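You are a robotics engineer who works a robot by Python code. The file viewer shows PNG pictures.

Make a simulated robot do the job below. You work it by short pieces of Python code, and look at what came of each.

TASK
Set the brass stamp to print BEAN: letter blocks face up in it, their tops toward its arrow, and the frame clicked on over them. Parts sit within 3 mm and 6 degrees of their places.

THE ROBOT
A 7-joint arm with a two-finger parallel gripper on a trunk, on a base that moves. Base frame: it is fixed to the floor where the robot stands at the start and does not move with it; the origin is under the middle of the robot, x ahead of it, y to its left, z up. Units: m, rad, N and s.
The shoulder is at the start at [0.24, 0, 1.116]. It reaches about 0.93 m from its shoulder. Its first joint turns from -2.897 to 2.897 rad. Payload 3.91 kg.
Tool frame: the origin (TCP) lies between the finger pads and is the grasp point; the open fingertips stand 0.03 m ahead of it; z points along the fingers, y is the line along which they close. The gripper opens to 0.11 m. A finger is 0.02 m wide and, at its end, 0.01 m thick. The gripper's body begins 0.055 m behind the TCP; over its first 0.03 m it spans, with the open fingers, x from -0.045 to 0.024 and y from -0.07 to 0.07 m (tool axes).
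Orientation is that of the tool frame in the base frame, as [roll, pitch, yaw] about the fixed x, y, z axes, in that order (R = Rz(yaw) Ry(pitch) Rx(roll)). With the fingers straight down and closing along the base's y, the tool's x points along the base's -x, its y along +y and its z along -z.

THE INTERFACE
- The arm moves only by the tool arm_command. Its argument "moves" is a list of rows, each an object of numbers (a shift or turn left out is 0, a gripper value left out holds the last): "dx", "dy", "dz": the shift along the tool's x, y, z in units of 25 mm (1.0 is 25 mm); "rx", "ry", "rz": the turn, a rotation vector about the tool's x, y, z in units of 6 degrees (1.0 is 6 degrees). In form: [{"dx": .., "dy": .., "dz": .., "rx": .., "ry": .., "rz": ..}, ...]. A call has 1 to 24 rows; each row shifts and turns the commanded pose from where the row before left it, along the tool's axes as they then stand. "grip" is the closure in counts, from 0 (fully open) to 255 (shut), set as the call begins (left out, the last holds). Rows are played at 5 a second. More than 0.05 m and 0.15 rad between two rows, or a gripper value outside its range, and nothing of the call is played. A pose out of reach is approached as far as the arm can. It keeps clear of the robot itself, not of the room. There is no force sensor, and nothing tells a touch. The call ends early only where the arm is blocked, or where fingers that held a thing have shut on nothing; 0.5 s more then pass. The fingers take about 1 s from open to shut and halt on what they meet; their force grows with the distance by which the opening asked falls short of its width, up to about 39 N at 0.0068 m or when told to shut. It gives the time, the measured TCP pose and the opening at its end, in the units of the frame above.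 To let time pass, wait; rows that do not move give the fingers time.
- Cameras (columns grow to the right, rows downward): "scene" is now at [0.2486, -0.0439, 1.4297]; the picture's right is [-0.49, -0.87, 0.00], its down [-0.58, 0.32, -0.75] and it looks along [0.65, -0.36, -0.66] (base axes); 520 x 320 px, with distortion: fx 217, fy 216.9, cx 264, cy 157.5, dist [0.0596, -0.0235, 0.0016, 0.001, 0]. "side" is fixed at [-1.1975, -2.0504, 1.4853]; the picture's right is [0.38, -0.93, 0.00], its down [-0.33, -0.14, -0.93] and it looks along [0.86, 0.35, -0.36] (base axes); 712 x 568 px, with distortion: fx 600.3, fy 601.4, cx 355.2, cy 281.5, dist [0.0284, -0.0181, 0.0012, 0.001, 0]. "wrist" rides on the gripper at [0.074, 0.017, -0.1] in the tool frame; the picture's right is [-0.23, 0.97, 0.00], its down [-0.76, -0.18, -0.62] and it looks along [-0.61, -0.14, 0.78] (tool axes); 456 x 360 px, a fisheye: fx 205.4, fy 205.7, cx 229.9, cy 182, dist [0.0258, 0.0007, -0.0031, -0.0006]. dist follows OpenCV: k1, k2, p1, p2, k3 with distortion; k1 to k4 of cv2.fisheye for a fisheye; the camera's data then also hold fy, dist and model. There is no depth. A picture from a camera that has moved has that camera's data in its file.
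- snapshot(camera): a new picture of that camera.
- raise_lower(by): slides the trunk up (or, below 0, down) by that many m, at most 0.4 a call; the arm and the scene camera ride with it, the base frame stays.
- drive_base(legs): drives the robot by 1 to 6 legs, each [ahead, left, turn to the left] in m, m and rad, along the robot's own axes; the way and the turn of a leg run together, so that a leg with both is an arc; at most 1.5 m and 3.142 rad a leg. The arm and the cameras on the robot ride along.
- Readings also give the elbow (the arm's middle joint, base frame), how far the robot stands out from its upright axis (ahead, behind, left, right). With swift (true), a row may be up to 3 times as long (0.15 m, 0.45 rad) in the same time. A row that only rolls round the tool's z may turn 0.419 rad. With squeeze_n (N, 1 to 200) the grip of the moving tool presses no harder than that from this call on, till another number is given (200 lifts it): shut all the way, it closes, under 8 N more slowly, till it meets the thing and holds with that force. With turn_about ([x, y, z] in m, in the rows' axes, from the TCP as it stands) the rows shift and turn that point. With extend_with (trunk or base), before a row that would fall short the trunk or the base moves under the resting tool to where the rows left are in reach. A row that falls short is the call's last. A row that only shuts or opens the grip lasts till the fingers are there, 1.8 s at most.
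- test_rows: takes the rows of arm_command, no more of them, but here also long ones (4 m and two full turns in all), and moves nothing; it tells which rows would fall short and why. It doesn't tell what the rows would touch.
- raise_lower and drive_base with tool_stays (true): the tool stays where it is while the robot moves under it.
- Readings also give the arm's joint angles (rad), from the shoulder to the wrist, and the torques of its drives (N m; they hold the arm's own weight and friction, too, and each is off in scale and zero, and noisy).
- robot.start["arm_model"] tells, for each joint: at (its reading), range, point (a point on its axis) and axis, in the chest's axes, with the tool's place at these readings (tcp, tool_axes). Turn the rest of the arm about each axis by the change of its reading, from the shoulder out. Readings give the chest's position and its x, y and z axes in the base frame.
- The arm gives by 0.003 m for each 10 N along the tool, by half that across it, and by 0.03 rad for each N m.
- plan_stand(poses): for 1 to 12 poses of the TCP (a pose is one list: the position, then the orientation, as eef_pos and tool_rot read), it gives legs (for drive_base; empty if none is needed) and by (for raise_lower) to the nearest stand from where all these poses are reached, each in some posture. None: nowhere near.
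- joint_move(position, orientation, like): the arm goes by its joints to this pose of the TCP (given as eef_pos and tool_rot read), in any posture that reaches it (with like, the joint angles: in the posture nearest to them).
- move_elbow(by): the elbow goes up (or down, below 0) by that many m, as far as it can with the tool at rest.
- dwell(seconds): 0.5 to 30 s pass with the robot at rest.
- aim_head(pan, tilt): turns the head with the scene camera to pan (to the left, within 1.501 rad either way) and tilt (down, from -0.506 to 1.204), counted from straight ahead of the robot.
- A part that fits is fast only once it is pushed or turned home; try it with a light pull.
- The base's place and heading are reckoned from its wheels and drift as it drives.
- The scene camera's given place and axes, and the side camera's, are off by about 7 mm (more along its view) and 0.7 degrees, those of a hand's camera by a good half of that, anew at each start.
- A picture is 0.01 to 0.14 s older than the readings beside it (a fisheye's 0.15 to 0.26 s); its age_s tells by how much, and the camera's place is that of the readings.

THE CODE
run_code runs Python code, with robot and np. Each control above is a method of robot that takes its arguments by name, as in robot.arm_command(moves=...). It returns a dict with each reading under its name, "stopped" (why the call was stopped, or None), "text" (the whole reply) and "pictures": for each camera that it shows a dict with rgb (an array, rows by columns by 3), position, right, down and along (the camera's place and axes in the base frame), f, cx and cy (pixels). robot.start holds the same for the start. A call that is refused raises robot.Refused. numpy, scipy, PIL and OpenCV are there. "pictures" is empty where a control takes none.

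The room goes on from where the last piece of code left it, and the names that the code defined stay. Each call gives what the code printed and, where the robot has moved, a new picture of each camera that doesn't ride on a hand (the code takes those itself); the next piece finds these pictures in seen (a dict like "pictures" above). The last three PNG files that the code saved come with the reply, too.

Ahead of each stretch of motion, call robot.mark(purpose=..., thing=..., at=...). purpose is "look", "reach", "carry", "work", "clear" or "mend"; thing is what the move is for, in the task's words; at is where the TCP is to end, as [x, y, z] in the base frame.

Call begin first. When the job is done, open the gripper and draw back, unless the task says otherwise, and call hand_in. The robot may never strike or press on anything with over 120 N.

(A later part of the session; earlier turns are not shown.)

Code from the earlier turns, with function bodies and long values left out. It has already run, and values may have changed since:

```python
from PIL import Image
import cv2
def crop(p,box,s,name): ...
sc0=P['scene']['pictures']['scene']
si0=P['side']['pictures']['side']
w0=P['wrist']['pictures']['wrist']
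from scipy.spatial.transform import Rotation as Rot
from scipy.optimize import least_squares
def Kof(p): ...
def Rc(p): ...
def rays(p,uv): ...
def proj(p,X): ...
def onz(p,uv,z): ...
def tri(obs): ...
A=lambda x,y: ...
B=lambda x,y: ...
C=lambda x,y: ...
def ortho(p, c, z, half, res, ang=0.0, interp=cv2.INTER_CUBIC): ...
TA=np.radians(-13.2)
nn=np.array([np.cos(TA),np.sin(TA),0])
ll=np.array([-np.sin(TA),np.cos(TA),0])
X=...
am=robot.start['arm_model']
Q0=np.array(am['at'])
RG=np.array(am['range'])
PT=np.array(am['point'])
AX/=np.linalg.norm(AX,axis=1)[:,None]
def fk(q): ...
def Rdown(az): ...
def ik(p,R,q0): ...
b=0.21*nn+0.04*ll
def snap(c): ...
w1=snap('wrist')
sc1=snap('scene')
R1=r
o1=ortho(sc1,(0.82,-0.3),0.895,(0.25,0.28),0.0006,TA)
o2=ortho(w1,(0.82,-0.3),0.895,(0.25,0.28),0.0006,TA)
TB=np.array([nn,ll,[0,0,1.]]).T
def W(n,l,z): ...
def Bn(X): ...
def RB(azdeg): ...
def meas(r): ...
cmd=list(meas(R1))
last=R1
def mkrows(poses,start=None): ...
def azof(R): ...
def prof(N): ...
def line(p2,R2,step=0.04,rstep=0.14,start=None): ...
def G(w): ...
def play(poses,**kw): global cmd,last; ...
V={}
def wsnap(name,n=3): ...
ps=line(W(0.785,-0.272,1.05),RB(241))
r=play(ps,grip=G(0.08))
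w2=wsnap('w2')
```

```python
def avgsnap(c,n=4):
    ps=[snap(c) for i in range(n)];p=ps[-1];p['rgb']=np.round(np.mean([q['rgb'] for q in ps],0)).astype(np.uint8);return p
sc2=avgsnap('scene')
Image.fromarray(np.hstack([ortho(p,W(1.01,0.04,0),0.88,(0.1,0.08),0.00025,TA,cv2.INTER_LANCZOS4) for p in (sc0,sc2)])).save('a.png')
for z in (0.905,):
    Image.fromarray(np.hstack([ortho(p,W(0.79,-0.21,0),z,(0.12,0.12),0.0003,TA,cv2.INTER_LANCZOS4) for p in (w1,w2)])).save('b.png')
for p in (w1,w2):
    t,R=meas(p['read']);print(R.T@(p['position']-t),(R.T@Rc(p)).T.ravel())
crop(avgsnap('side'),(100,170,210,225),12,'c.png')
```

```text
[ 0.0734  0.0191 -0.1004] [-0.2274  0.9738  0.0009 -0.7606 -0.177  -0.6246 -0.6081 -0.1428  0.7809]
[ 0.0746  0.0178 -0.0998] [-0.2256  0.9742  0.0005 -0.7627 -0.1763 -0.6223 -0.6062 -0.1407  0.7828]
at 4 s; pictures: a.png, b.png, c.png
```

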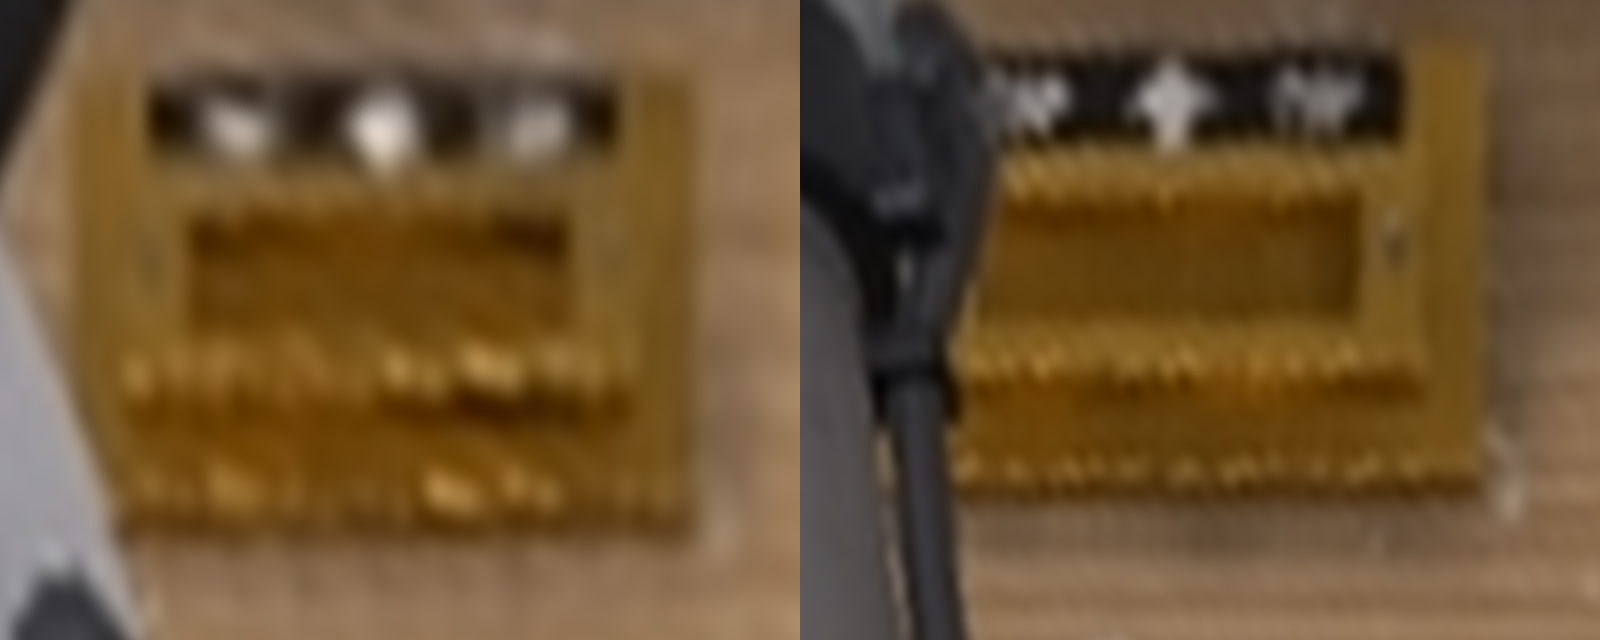

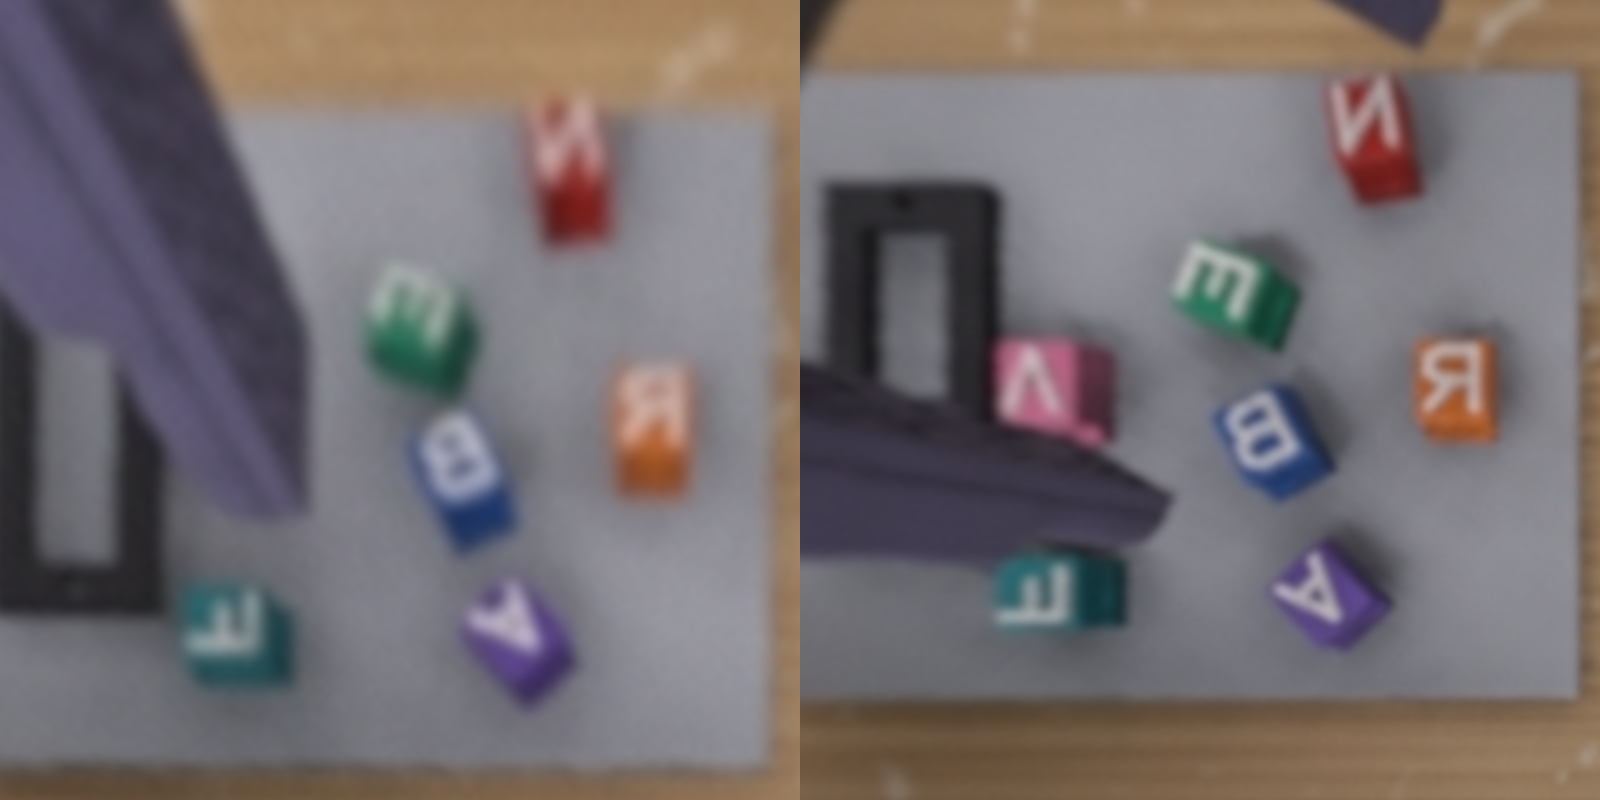

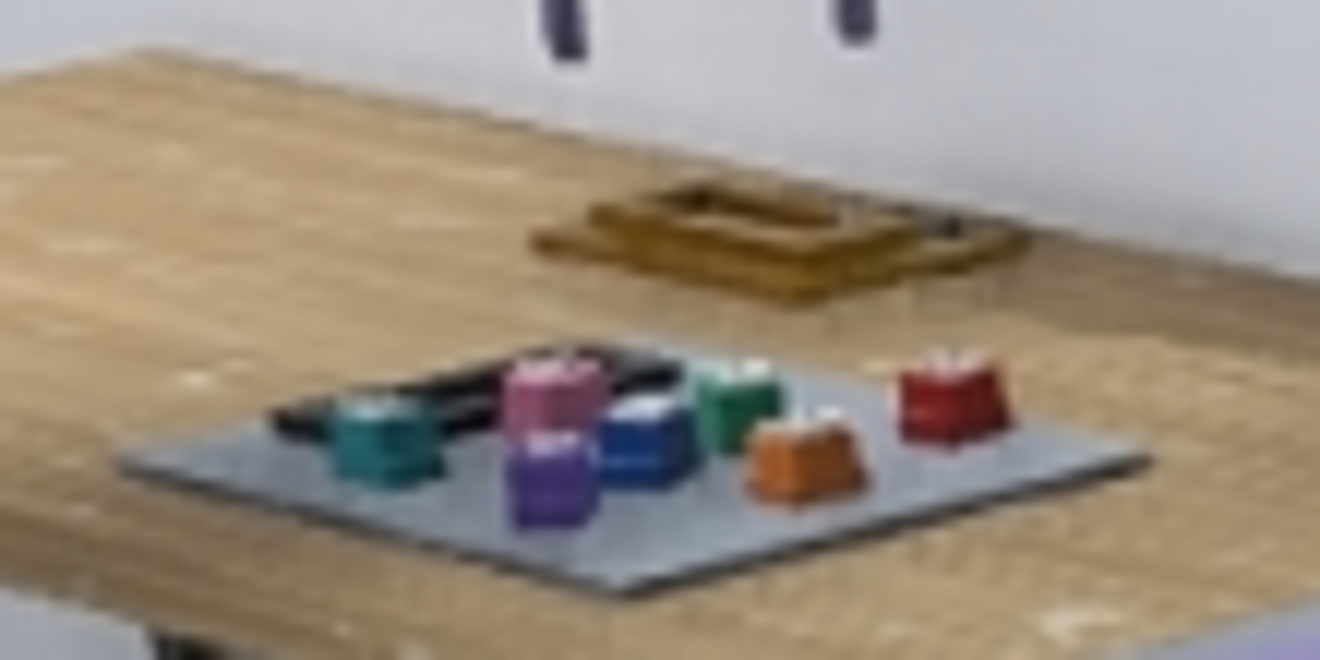

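```python
r=play(line(W(0.872,-0.260,0.972),RB(279)),grip=G(0.052))
w3=wsnap('w3');crop(w3,(0,0,456,360),2.5,'c.png')
Image.fromarray(np.hstack([ortho(p,W(0.79,-0.21,0),0.9,(0.12,0.12),0.0003,TA,cv2.INTER_LANCZOS4) for p in (w2,w3)])).save('b.png')
sc3=avgsnap('scene');si3=avgsnap('side')
t,R=meas(w3['read']);print(R.T@(w3['position']-t),(R.T@Rc(w3)).T.ravel())
print([snap('wrist')['position'] for i in range(3)])
```

```text
t 5.9 stopped None bench [ 0.8728 -0.2594  0.9721] az 278.72 err mm [0.81 0.55 0.1 ] rot err deg [ 0.04  0.1  -0.28] w 0.0521
 q [-0.253, 1.817, 1.625, 1.74, 1.333, 1.478, -0.056] tq [-0.15, 18.89, -7.95, -2.82, 0.01, -0.25, -0.03] chest [0.3566, -0.0411, 1.117] elbow [0.8023 0.0938 1.2049]
[ 0.0731  0.0166 -0.0996] [-0.2266  0.974  -0.0006 -0.7609 -0.1774 -0.6241 -0.608  -0.1409  0.7813]
[array([ 0.7684, -0.5236,  1.0717]), array([ 0.7684, -0.5236,  1.0717]), array([ 0.7684, -0.5236,  1.0717])]
at 6 s; pictures: scene, side, c.png, b.png
```

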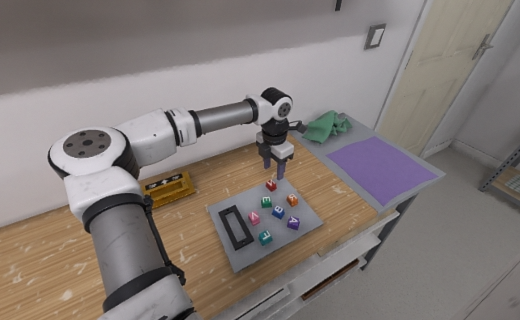

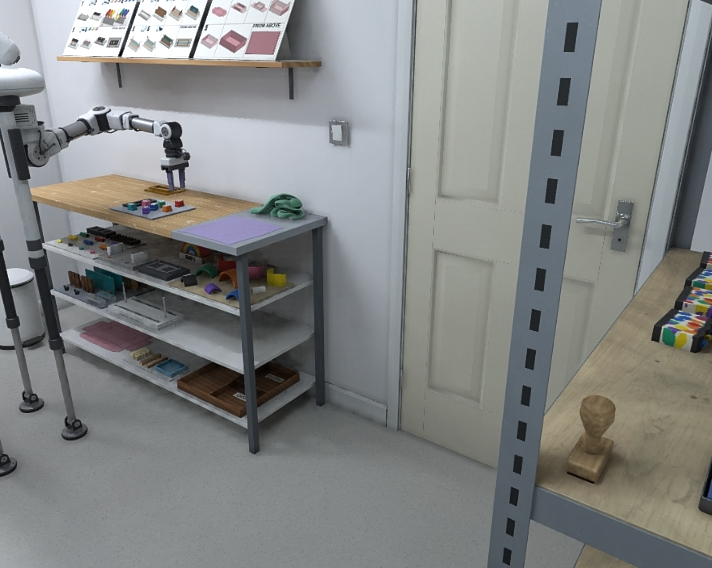

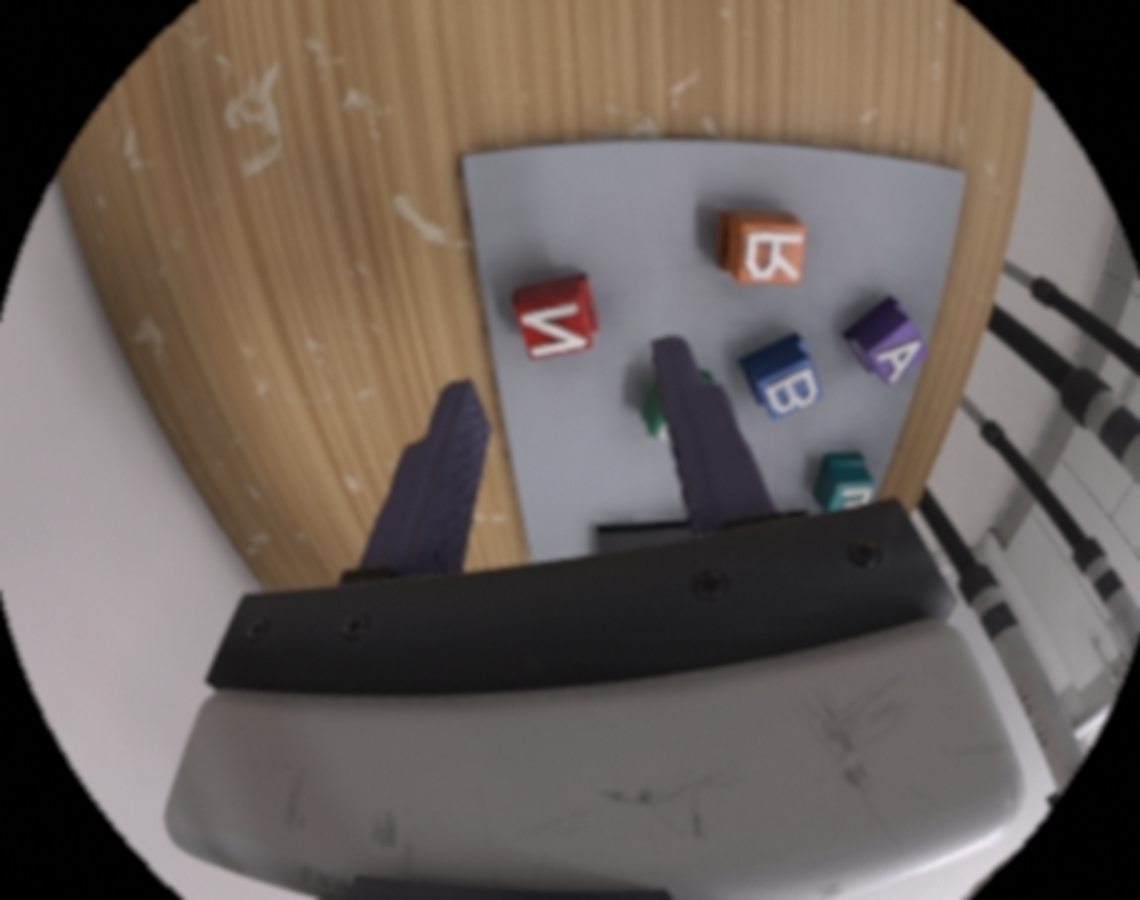

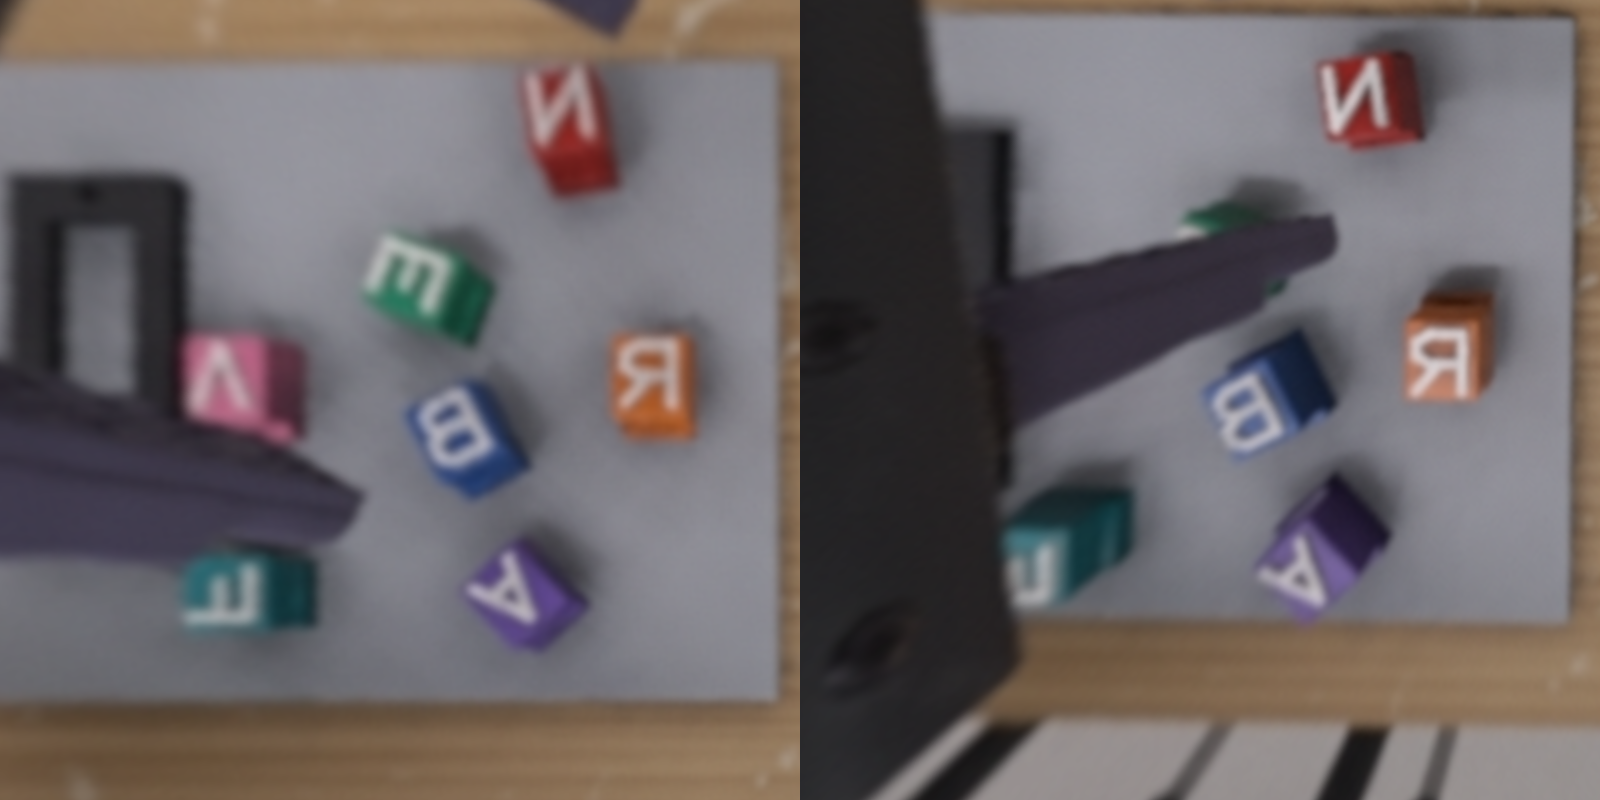

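```python
# nominal mount = mean of the readings
def mount(p):
    t,R=meas(p['read']);return R.T@(p['position']-t),R.T@Rc(p)
w0['read']={k:v for k,v in robot.start.items() if k!='pictures'}
ms=[mount(p) for p in (w0,w1,w2,w3)]
M_t=np.array([0.074,0.0172,-0.1]);M_R=Rot.from_matrix([m[1] for m in ms]).mean().as_matrix();print(np.mean([m[0] for m in ms],0),M_R.T)
def mkcam(p,t,R):
    q=dict(p);q['position']=np.array(t);q['right'],q['down'],q['along']=R.T;return q
def zoom(p,box,s,lines=(),pts=(),gamma=1.0):
    x0,y0,x1,y1=box;im=cv2.resize(p['rgb'][y0:y1,x0:x1],None,fx=s,fy=s,interpolation=cv2.INTER_LANCZOS4)
    if gamma!=1: im=(255*(im/255.)**gamma).astype(np.uint8)
    f=lambda X:(proj(p,X)-[x0,y0]+.5)*s-.5
    for L in lines:
        L=np.array(L,float);D=np.vstack([np.linspace(a,b,8) for a,b in zip(L[:-1],L[1:])])
        cv2.polylines(im,[np.round(f(D)*16).astype(np.int32)],False,(0,255,0),1,cv2.LINE_AA,4)
    for X in pts: cv2.circle(im,tuple(int(v) for v in np.round(f([X])[0]*16)),40,(255,255,0),1,cv2.LINE_AA,4)
    return im
def fingerlines(w):
    L=[]
    for s in(-1,1):
        a,b=s*w/2,s*(w/2+.01)
        L+=[[[.01,a,-.05],[.01,a,.03],[-.01,a,.03],[-.01,a,-.05]],[[.01,a,.03],[.01,b,.03],[.01,b,0]]]
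    return L
ims=[zoom(mkcam(p,M_t,M_R),(100,120,380,245),5,fingerlines(p['read']['width']),gamma=.7) for p in (w1,w2,w3)]
Image.fromarray(np.vstack(ims)).save('a.png')
Image.fromarray(np.hstack([ortho(p,W(0.85,-0.3,0),0.866,(0.22,0.27),0.0007,TA) for p in (w1,w2,w3)])).save('b.png')
```

```text
[ 0.0737  0.0178 -0.1001] [[-0.2266  0.974   0.0003]
 [-0.7616 -0.177  -0.6235]
 [-0.6072 -0.1415  0.7819]]
at 6 s; pictures: a.png, b.png
```

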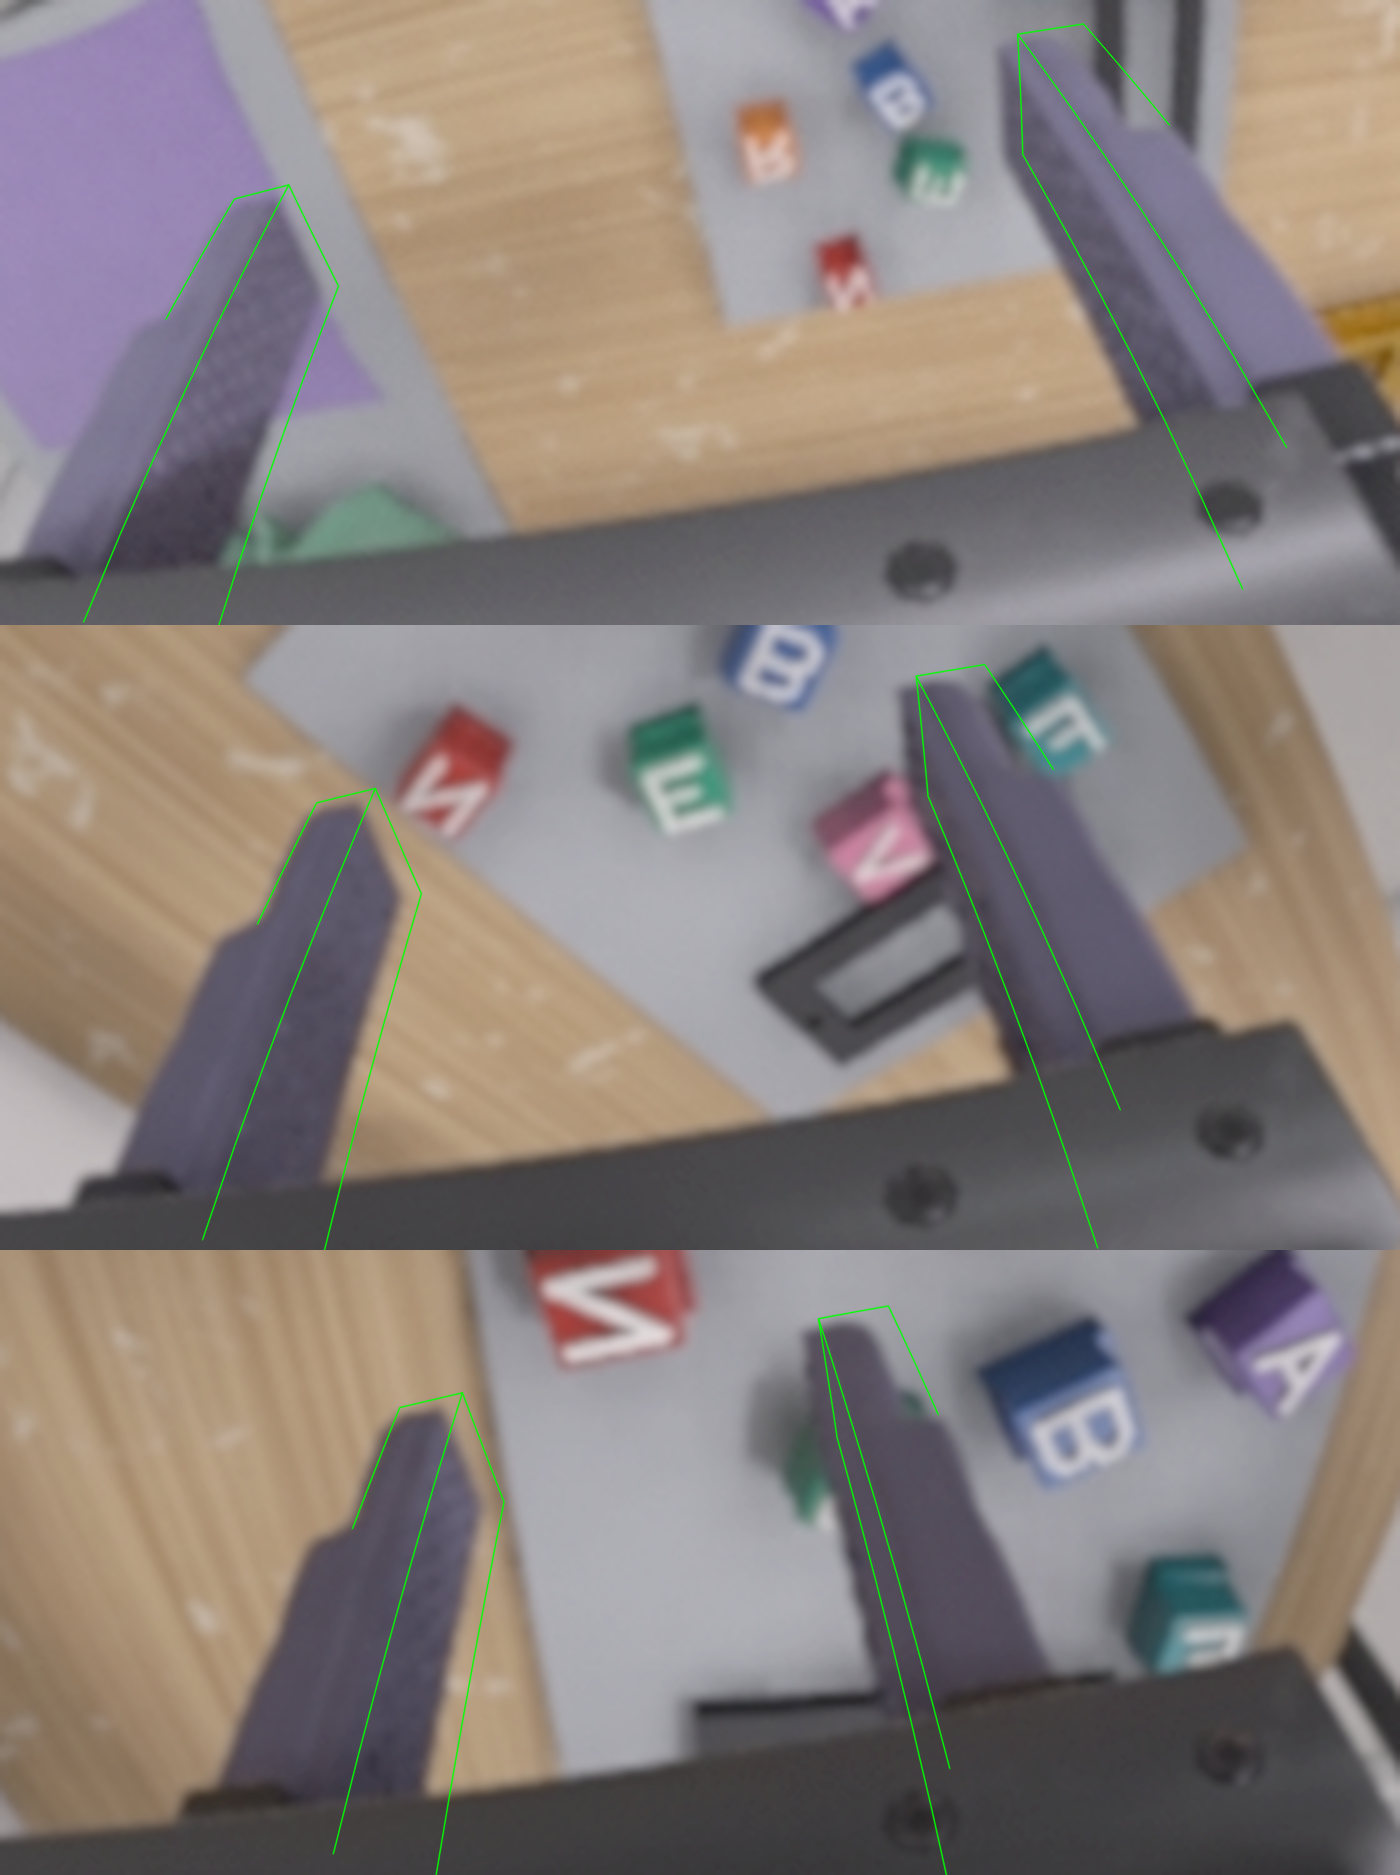

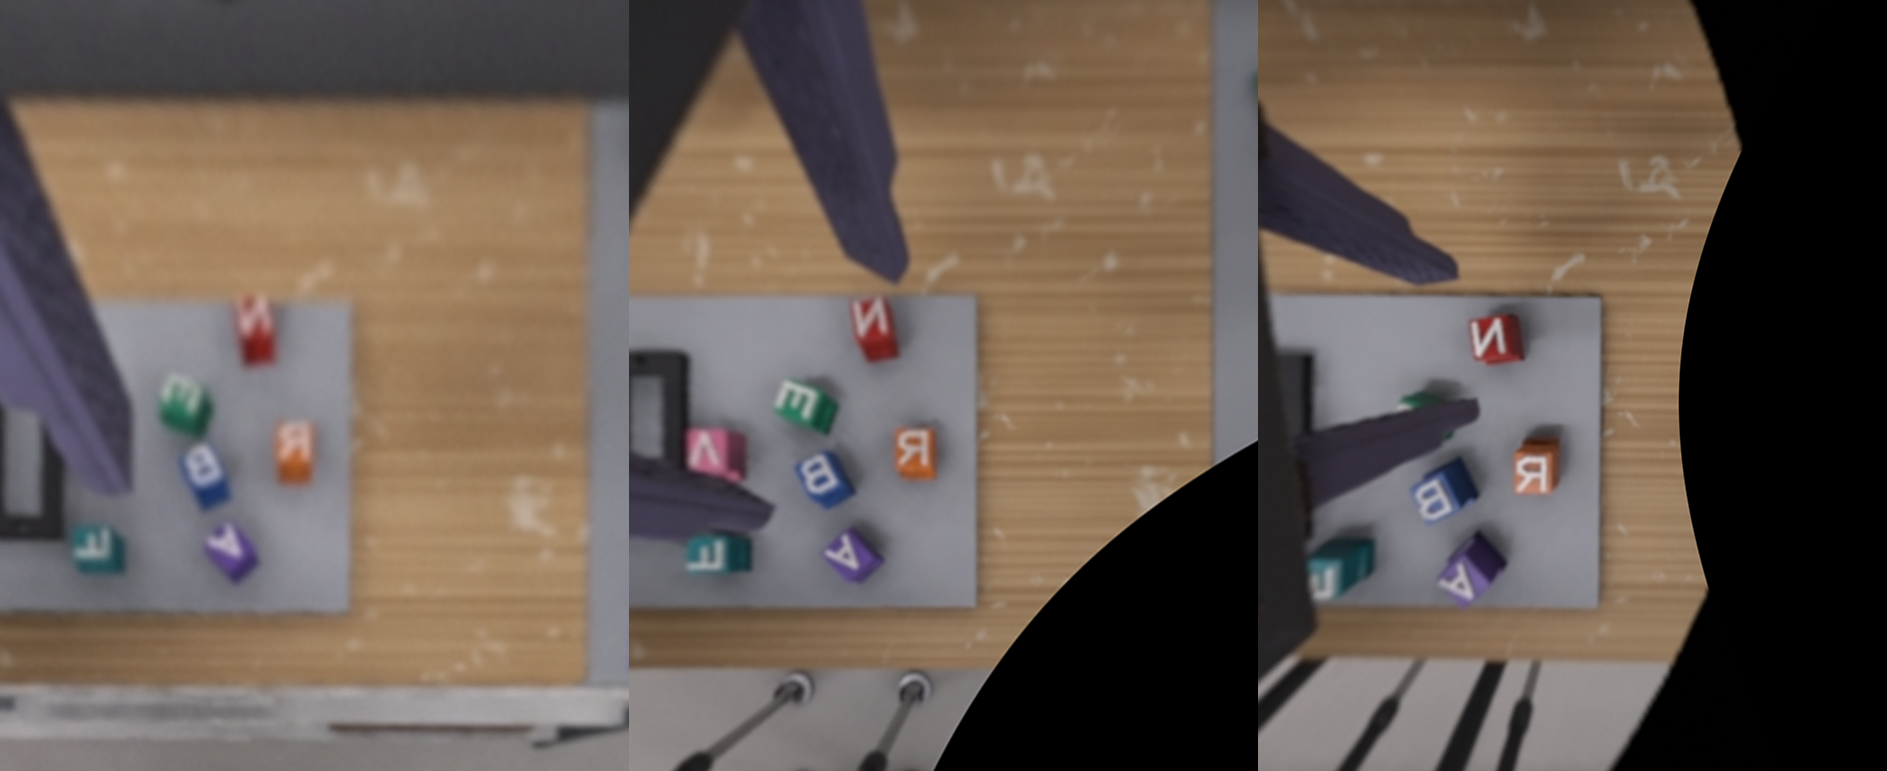

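```python
from scipy import ndimage as ndi
ZT=0.866; H_t=M_t.copy();H_R=M_R.copy();POSE={}
def readposes(p):
    t1,R1_=meas(p['read']);R2=Rc(p)@M_R.T;t2=p['position']-R2@M_t;return (t1,R1_),(t2,R2)
def pose0(p):
    a,b=readposes(p);return (a[0]+b[0])/2,Rot.from_matrix([a[1],b[1]]).mean().as_matrix()
def cam(name):
    p=V[name];t,R=POSE.get(name) or pose0(p);return mkcam(p,t+R@H_t,R@H_R)
def woodmask(rgb):
    h=cv2.cvtColor(cv2.GaussianBlur(rgb,(0,0),.7),cv2.COLOR_RGB2HSV).astype(int)
    m=(h[...,0]>=9)&(h[...,0]<=24)&(h[...,1]>35)&(h[...,1]<150)&(h[...,2]>70)
    return ndi.binary_erosion(ndi.binary_closing(m,iterations=1),iterations=4)
def patch(c,X,half,res,img):
    q=dict(c);q['rgb']=img;return ortho(q,X,X[2],half,res,TA,cv2.INTER_CUBIC)
def feat(p):
    if 'ft' not in p:
        g=np.log(p['rgb'].astype(np.float32)+8);p['ft']=(g[...,2]-0.6*g[...,0]).astype(np.float32);p['mk']=woodmask(p['rgb']).astype(np.float32)
    return p['ft'],p['mk']
def match(ca,ia,cb,ib,X,half=0.011,srch=0.007,res=0.0004):
    a=patch(ca,X,half,res,ia);b=patch(cb,X,half+srch,res,ib)
    sa,sb=[np.linalg.norm(c['position']-X)/205*1.1/res for c in(ca,cb)];s=max(sa,sb)*1.1
    a=cv2.GaussianBlur(a,(0,0),np.sqrt(s*s-sa*sa));b=cv2.GaussianBlur(b,(0,0),np.sqrt(s*s-sb*sb))
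    m=cv2.matchTemplate(b,a,cv2.TM_CCOEFF_NORMED);j,i=np.unravel_index(m.argmax(),m.shape)
    if not(0<i<m.shape[1]-1 and 0<j<m.shape[0]-1):return None,0
    g=np.array([m[j,i+1]-m[j,i-1],m[j+1,i]-m[j-1,i]])/2;xy=(m[j+1,i+1]+m[j-1,i-1]-m[j+1,i-1]-m[j-1,i+1])/4
    Hh=np.array([[m[j,i+1]+m[j,i-1]-2*m[j,i],xy],[xy,m[j+1,i]+m[j-1,i]-2*m[j,i]]]);d=-np.linalg.solve(Hh,g)
    if np.abs(d).max()>1.5:return None,0
    o=(b.shape[0]-a.shape[0])/2;du,dv=(i+d[0]-o)*res,(j+d[1]-o)*res
    return proj(cb,X-du*ll-dv*nn)[0],m.max()
TR=[]  # tracks: X, ref, obs, kind
def addview(name,srch=0.008):
    c=cam(name);ft,mk=feat(V[name]);cen=W(0.87,-0.15,ZT);res=0.0008
    o=patch(c,cen,(0.45,0.25),res,ft);m=patch(c,cen,(0.45,0.25),res,mk)>.9
    m=ndi.minimum_filter(m,31)
    e=cv2.cornerMinEigenVal(cv2.GaussianBlur(o,(0,0),1.5),11)*m
    pk=np.argwhere((e==ndi.maximum_filter(e,21))&(e>1.2e-5))
    for v,u in pk:
        X=cen-(u-o.shape[1]/2)*res*ll-(v-o.shape[0]/2)*res*nn
        d=X-c['position']
        if -d[2]/np.linalg.norm(d)<0.5: continue
        if all(np.linalg.norm(X-t['X'])>0.012 for t in TR): TR.append(dict(X=X,ref=name,obs={name:proj(c,X)[0]},kind='t'))
def rematch(names,srch=0.008):
    cs={n:cam(n) for n in V}
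    for t in TR:
        if t['kind']!='t':continue
        ca=cs[t['ref']];X=onz(ca,[t['obs'][t['ref']]],ZT)[0];t['X']=X
        for n in V:
            if n==t['ref'] or (n not in names and t['ref'] not in names):continue
            t['obs'].pop(n,None);d=X-cs[n]['position']
            if -d[2]/np.linalg.norm(d)<0.42 or patch(cs[n],X,0.011,0.002,feat(V[n])[1]).min()<.9:continue
            uv,s=match(ca,feat(V[t['ref']])[0],cs[n],feat(V[n])[0],X,srch=srch)
            if s>0.88:t['obs'][n]=uv
for n in('w3','w2'):addview(n)
rematch(list(V),0.01)
print(len(TR),{n:sum(n in t['obs'] and len(t['obs'])>1 for t in TR) for n in V})
Z5=lambda x,y:np.array([100+(x+.5)/5-.5,120+(y+.5)/5-.5])
FO=[(1,-.1099,Z5(272,200)),(-1,-.1099,Z5(321,292)),(1,.1099,Z5(999,47)),(-1,.1099,Z5(1004,160)),
(1,-.0801,Z5(357,178)),(-1,-.0801,Z5(400,273)),(1,.0801,Z5(899,64)),(1,-.0521,Z5(442,159)),(-1,-.0521,Z5(481,256)),(1,.0521,Z5(803,82))]
def BA(sp=0.0004,sr=0.001,fs=0.5,verbose=True):
    global H_t,H_R,ZT,COV
    names=list(V);P0=[pose0(V[n]) for n in names];T=[t for t in TR if len(t['obs'])>1]
    idx={n:[i for i,t in enumerate(T) if n in t['obs']] for n in names}
    ident=mkcam(w1,np.zeros(3),np.eye(3))
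    UV={n:np.array([T[i]['obs'][n] for i in idx[n]]).reshape(-1,2) for n in names}
    DR={n:rays(ident,UV[n]) if len(idx[n]) else np.zeros((0,3)) for n in names}
    def unpack(x):
        ht=M_t+x[:3];hR=Rot.from_rotvec(x[3:6]).as_matrix()@M_R
        ps=[(P0[i][0]+x[10+6*i:13+6*i],Rot.from_rotvec(x[13+6*i:16+6*i]).as_matrix()@P0[i][1]) for i in range(len(names))]
        return ht,hR,ps
    def f(x,full=False):
        ht,hR,ps=unpack(x);z=0.866+x[6];S=np.zeros((len(T),3));Wt=np.zeros(len(T));cs=[]
        for n,(t,R) in zip(names,ps):
            o=t+R@ht;d=DR[n]@(R@hR).T;k=(z-o[2])/d[:,2];w=(d[:,2]/k)**2;S[idx[n]]+=(o+d*k[:,None])*w[:,None];Wt[idx[n]]+=w;cs.append(mkcam(w1,o,R@hR))
        X=S/Wt[:,None];E=[(proj(c,X[idx[n]])-UV[n]) for n,c in zip(names,cs)]
        ch=mkcam(w1,ht,hR);ef=proj(ch,[[s*(0.0095+x[7]),w/2+np.sign(w)*x[8],0.03+x[9]] for s,w,_ in FO])-[u for _,_,u in FO]
        if full:return X,E,ef
        e=np.vstack(E).ravel()/0.2;e=np.sign(e)*np.sqrt(2*np.log1p(e*e/2))
        pr=x[10:].reshape(-1,6)/([sp]*3+[sr]*3)
        return np.r_[e,ef.ravel()/fs,pr.ravel(),x[:3]/0.003,x[3:6]/0.006,x[7]/0.0007,x[8]/0.0004,x[9]/0.0004]
    s=least_squares(f,np.zeros(10+6*len(names)),x_scale=1e-3);x=s.x;COV=np.linalg.inv(s.jac.T@s.jac)
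    H_t,H_R,ps=unpack(x);ZT=0.866+x[6]
    for n,p in zip(names,ps):POSE[n]=p
    X,E,ef=f(x,True)
    for t,Xi in zip(T,X):t['X']=Xi
    print('mount',x[:10]*1e3,'\n sd',np.sqrt(np.diag(COV))[:10]*1e3,'ZT',ZT,'finger rms',ef.std())
    if verbose:
        for i,n in enumerate(names):print(n,len(idx[n]),'med %.2f'%np.median(np.linalg.norm(E[i],axis=1)) if len(idx[n]) else '',np.round(x[10+6*i:16+6*i]*1e3,2),Bn(ps[i][0]),'%.2f'%azof(ps[i][1]))
BA();rematch(list(V),0.003);BA();BA(fs=50);BA()
```

```text
133 {'w1': 43, 'w2': 57, 'w3': 34}
mount [ 2.0844  2.7865 -0.234  -2.9908 -5.3492 -0.8053 -5.4932 -0.1474  0.6323  0.0022] 
 sd [0.5049 0.3386 0.8353 1.252  1.2196 2.2885 0.9172 0.1478 0.2578 0.3967] ZT 0.8605068026716822 finger rms 0.19123284144879912
w1 43 med 0.19 [ 0.21  0.06 -0.1  -0.65 -0.47  1.73] [ 0.6351 -0.3024  1.1896] 179.89
w2 57 med 0.14 [-0.69 -0.17 -0.09  0.52  1.17 -3.72] [ 0.7851 -0.2721  1.0504] 240.89
w3 34 med 0.10 [ 0.48  0.12  0.19 -0.12 -0.64  1.96] [ 0.8734 -0.2587  0.9722] 278.83
mount [ 2.1884  2.7616 -0.3796 -3.0157 -5.3396 -1.4177 -5.702  -0.1308  0.6729  0.0045] 
 sd [0.476  0.3289 0.8254 1.1276 1.1212 2.2593 0.872  0.1466 0.2531 0.3967] ZT 0.860297995290737 finger rms 0.18954004189277343
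w1 50 med 0.19 [ 0.18  0.06 -0.14 -0.48 -0.59  1.52] [ 0.6351 -0.3024  1.1895] 179.88
w2 61 med 0.10 [-0.64 -0.05 -0.09  0.31  1.03 -4.35] [ 0.7851 -0.272   1.0504] 240.86
w3 37 med 0.10 [ 0.46 -0.02  0.23 -0.15 -0.6   2.88] [ 0.8734 -0.2588  0.9722] 278.89
mount [ 3.7852  3.2296 -0.1352 -2.2569 -6.2363  2.3792 -6.9345  0.001   0.0009  0.0006] 
 sd [1.0257 1.0081 2.9699 1.2215 1.2932 4.8979 3.1183 0.6991 0.3998 0.3999] ZT 0.8590654922083891 finger rms 1.0597033378614487
w1 50 med 0.18 [ 0.17 -0.08  0.02 -0.52 -0.81  1.31] [ 0.6351 -0.3026  1.1897] 179.87
w2 61 med 0.11 [-0.5   0.07 -0.17  0.19  0.95 -4.25] [ 0.7852 -0.2719  1.0503] 240.86
w3 37 med 0.10 [ 0.33  0.01  0.15 -0.22 -0.47  2.85] [ 0.8733 -0.2588  0.9721] 278.88
mount [ 2.1884  2.7616 -0.3796 -3.0157 -5.3396 -1.4177 -5.702  -0.1308  0.6729  0.0045] 
 sd [0.476  0.3289 0.8254 1.1276 1.1212 2.2593 0.872  0.1466 0.2531 0.3967] ZT 0.860297995290737 finger rms 0.18954004189277343
w1 50 med 0.19 [ 0.18  0.06 -0.14 -0.48 -0.59  1.52] [ 0.6351 -0.3024  1.1895] 179.88
w2 61 med 0.10 [-0.64 -0.05 -0.09  0.31  1.03 -4.35] [ 0.7851 -0.272   1.0504] 240.86
w3 37 med 0.10 [ 0.46 -0.02  0.23 -0.15 -0.6   2.88] [ 0.8734 -0.2588  0.9722] 278.89
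at 6 s; pictures: none, as the robot has not moved
```

```python
BA(0.0005,0.0025)
c1,c2,c3=cam('w1'),cam('w2'),cam('w3')
def around(c,X,h,s,lines=(),pts=(),gamma=0.8):
    u=np.round(proj(c,X)[0]).astype(int);hx,hy=h if hasattr(h,'__len__') else (h,h)
    x0=int(np.clip(u[0]-hx,0,c['rgb'].shape[1]-2*hx));y0=int(np.clip(u[1]-hy,0,c['rgb'].shape[0]-2*hy));print('box',x0,y0,s)
    return zoom(c,(x0,y0,x0+2*hx,y0+2*hy),s,lines,pts,gamma)
Xs={'N':W(0.877,-0.259,0.877),'R':W(0.795,-0.288,0.877),'B':W(0.776,-0.226,0.877)}
Image.fromarray(np.vstack([np.hstack([around(c,X,25,12) for X in Xs.values()]) for c in (c2,c3)])).save('a.png')
```

```text
mount [ 1.9365  2.7394 -0.1907 -2.8463 -4.5481 -1.5515 -5.9589 -0.1518  0.6003  0.0022] 
 sd [0.5148 0.3944 0.8672 1.6967 1.8606 2.4429 0.9821 0.1477 0.2599 0.3967] ZT 0.8600410588019147 finger rms 0.19696682939752685
w1 50 med 0.18 [ 0.14  0.08 -0.21 -0.66 -1.49  1.72] [ 0.635  -0.3024  1.1895] 179.89
w2 61 med 0.10 [-0.55  0.05  0.02  0.17  1.31 -4.82] [ 0.7852 -0.2719  1.0505] 240.83
w3 37 med 0.08 [ 0.41 -0.13  0.19 -0.27 -0.73  3.63] [ 0.8734 -0.2589  0.9721] 278.93
box 164 121 12
box 189 71 12
box 230 94 12
box 198 96 12
box 280 66 12
box 290 120 12
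at 6 s; pictures: a.png
```

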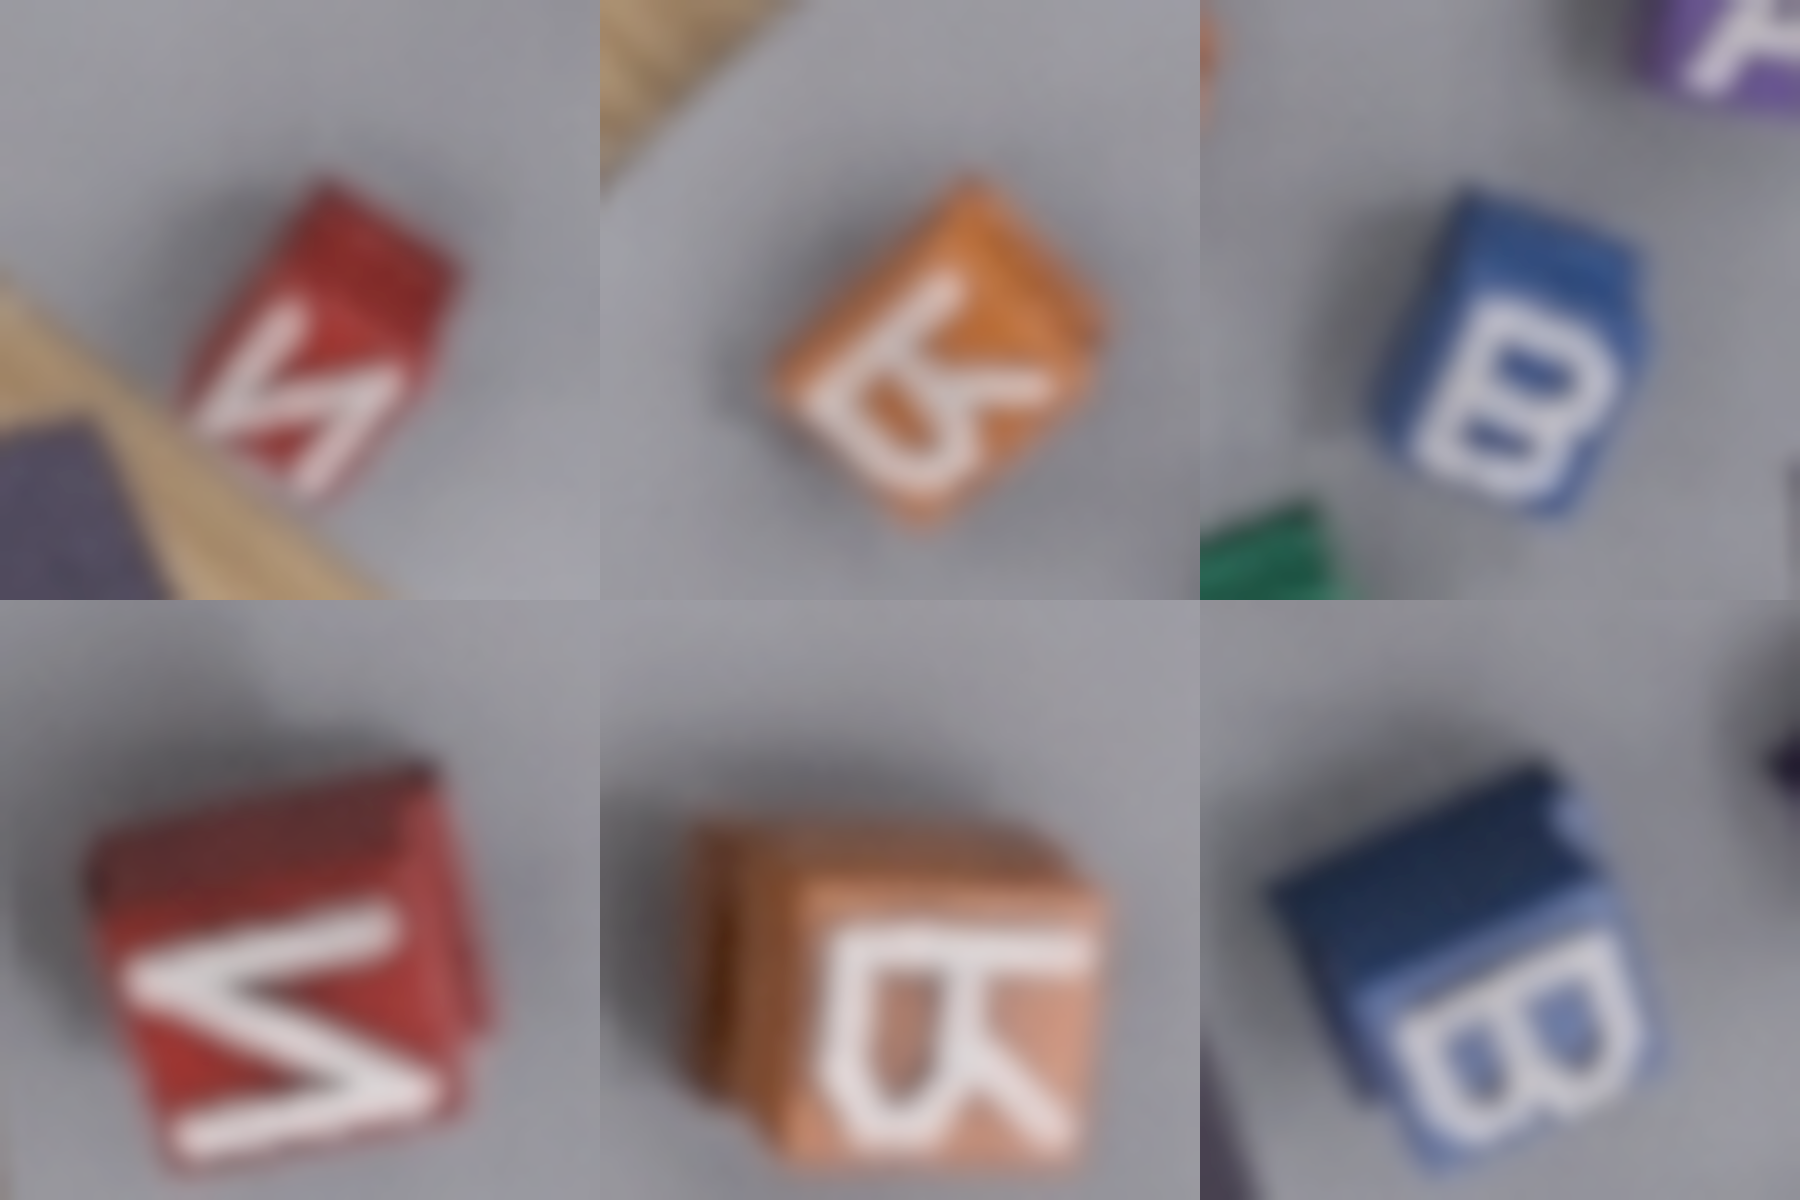

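```python
def U(box,off,x,y,s=12): return np.array([box[0]+(x-off[0]+.5)/s-.5,box[1]+(y-off[1]+.5)/s-.5])
CO=[]
def add(c,k,box,off,L):
    for lev,sa,sb,x,y in L: CO.append((c,k,lev,sa,sb,U(box,off,x,y)))
add('w3','N',(198,96),(0,600),[(0,1,-1,85,840),(0,-1,-1,437,757),(1,-1,1,497,1035),(2,1,1,165,1178),(2,-1,1,468,1120)])
add('w3','R',(280,66),(600,600),[(0,1,-1,692,820),(2,1,-1,797,880),(2,-1,-1,1110,890),(2,-1,1,1090,1170),(2,1,1,783,1165)])
add('w3','B',(290,120),(1200,600),[(0,1,-1,1268,890),(0,-1,-1,1543,757),(2,1,-1,1352,997),(2,-1,-1,1603,873),(2,1,1,1425,1182),(2,-1,1,1668,1070),(1,-1,-1,1578,800)])
add('w2','N',(164,121),(0,0),[(0,-1,-1,325,172),(0,-1,1,468,262),(2,1,1,320,515),(2,1,-1,178,405)])
add('w2','R',(189,71),(600,0),[(0,-1,-1,975,170),(0,-1,1,1108,305),(2,1,1,925,540),(2,1,-1,772,385)])
add('w2','B',(230,94),(1200,0),[(0,-1,-1,1463,183),(0,-1,1,1640,245),(2,1,1,1565,528)])
def Rz(deg): return Rot.from_euler('z',np.radians(deg)+TA).as_matrix()
def f(x):
    Lb,Wb,Hb,Lf,Hf,zm=x[:6];e=[]
    for c,k,lev,sa,sb,uv in CO:
        n,l,a=x[6+3*'NRB'.index(k):][:3]
        X=W(n,l,zm)+Rz(a*1000)@[sa*[Lf,Lf,Lb][lev]/2,sb*Wb/2,[0,Hf,Hb][lev]];e+=list(proj(cam(c),X)[0]-uv)
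    return np.array(e)
s=least_squares(f,[.024,.022,.026,.03,.01,.863,.877,-.259,.009,.795,-.288,0,.776,-.226,.032]);print(s.x*1000,s.fun.std())
def blocklines(o,R,D):
    Lb,Wb,Hb,Lf,Hf=D;pr=np.array([[-Lf/2,0],[Lf/2,0],[Lf/2,Hf],[Lb/2,Hf],[Lb/2,Hb],[-Lb/2,Hb],[-Lb/2,Hf],[-Lf/2,Hf],[-Lf/2,0]])
    L=[[[a,sb*Wb/2,z] for a,z in pr] for sb in(-1,1)]+[[[a,-Wb/2,z],[a,Wb/2,z]] for a,z in pr[:-1]]
    return [np.array(l)@R.T+o for l in L]
x=s.x
Image.fromarray(np.vstack([np.hstack([around(c,Xs[k],25,12,blocklines(W(*x[6+3*i:8+3*i],x[5]),Rz(x[8+3*i]*1000),x[:5])) for i,k in enumerate('NRB')]) for c in (c2,c3)])).save('a.png')
Z25=lambda x,y:np.array([(x+.5)/2.5-.5,(y+.5)/2.5-.5])
for a,b in [((373,327),(464,157)),((644,70),(964,172))]:
    X,e=tri([(c2,Z25(*a)),(c3,Z25(*b))]);print(Bn(X),e)
```

```text
[  25.8701   23.1081   22.3923   30.9045    8.7361  868.4057  878.9984 -254.9085    8.5825  795.417  -281.9591    0.5981  779.0548 -220.8079
   26.9997] 0.30246488651311754
box 164 121 12
box 189 71 12
box 230 94 12
box 198 96 12
box 280 66 12
box 290 120 12
[ 0.9086 -0.3206  0.8661] [array([-0.1, -0.1]), array([-0. ,  0.2])]
[ 0.6922 -0.3197  0.8662] [array([-0.3, -0.4]), array([-0.1,  0.6])]
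at 6 s; pictures: a.png
```

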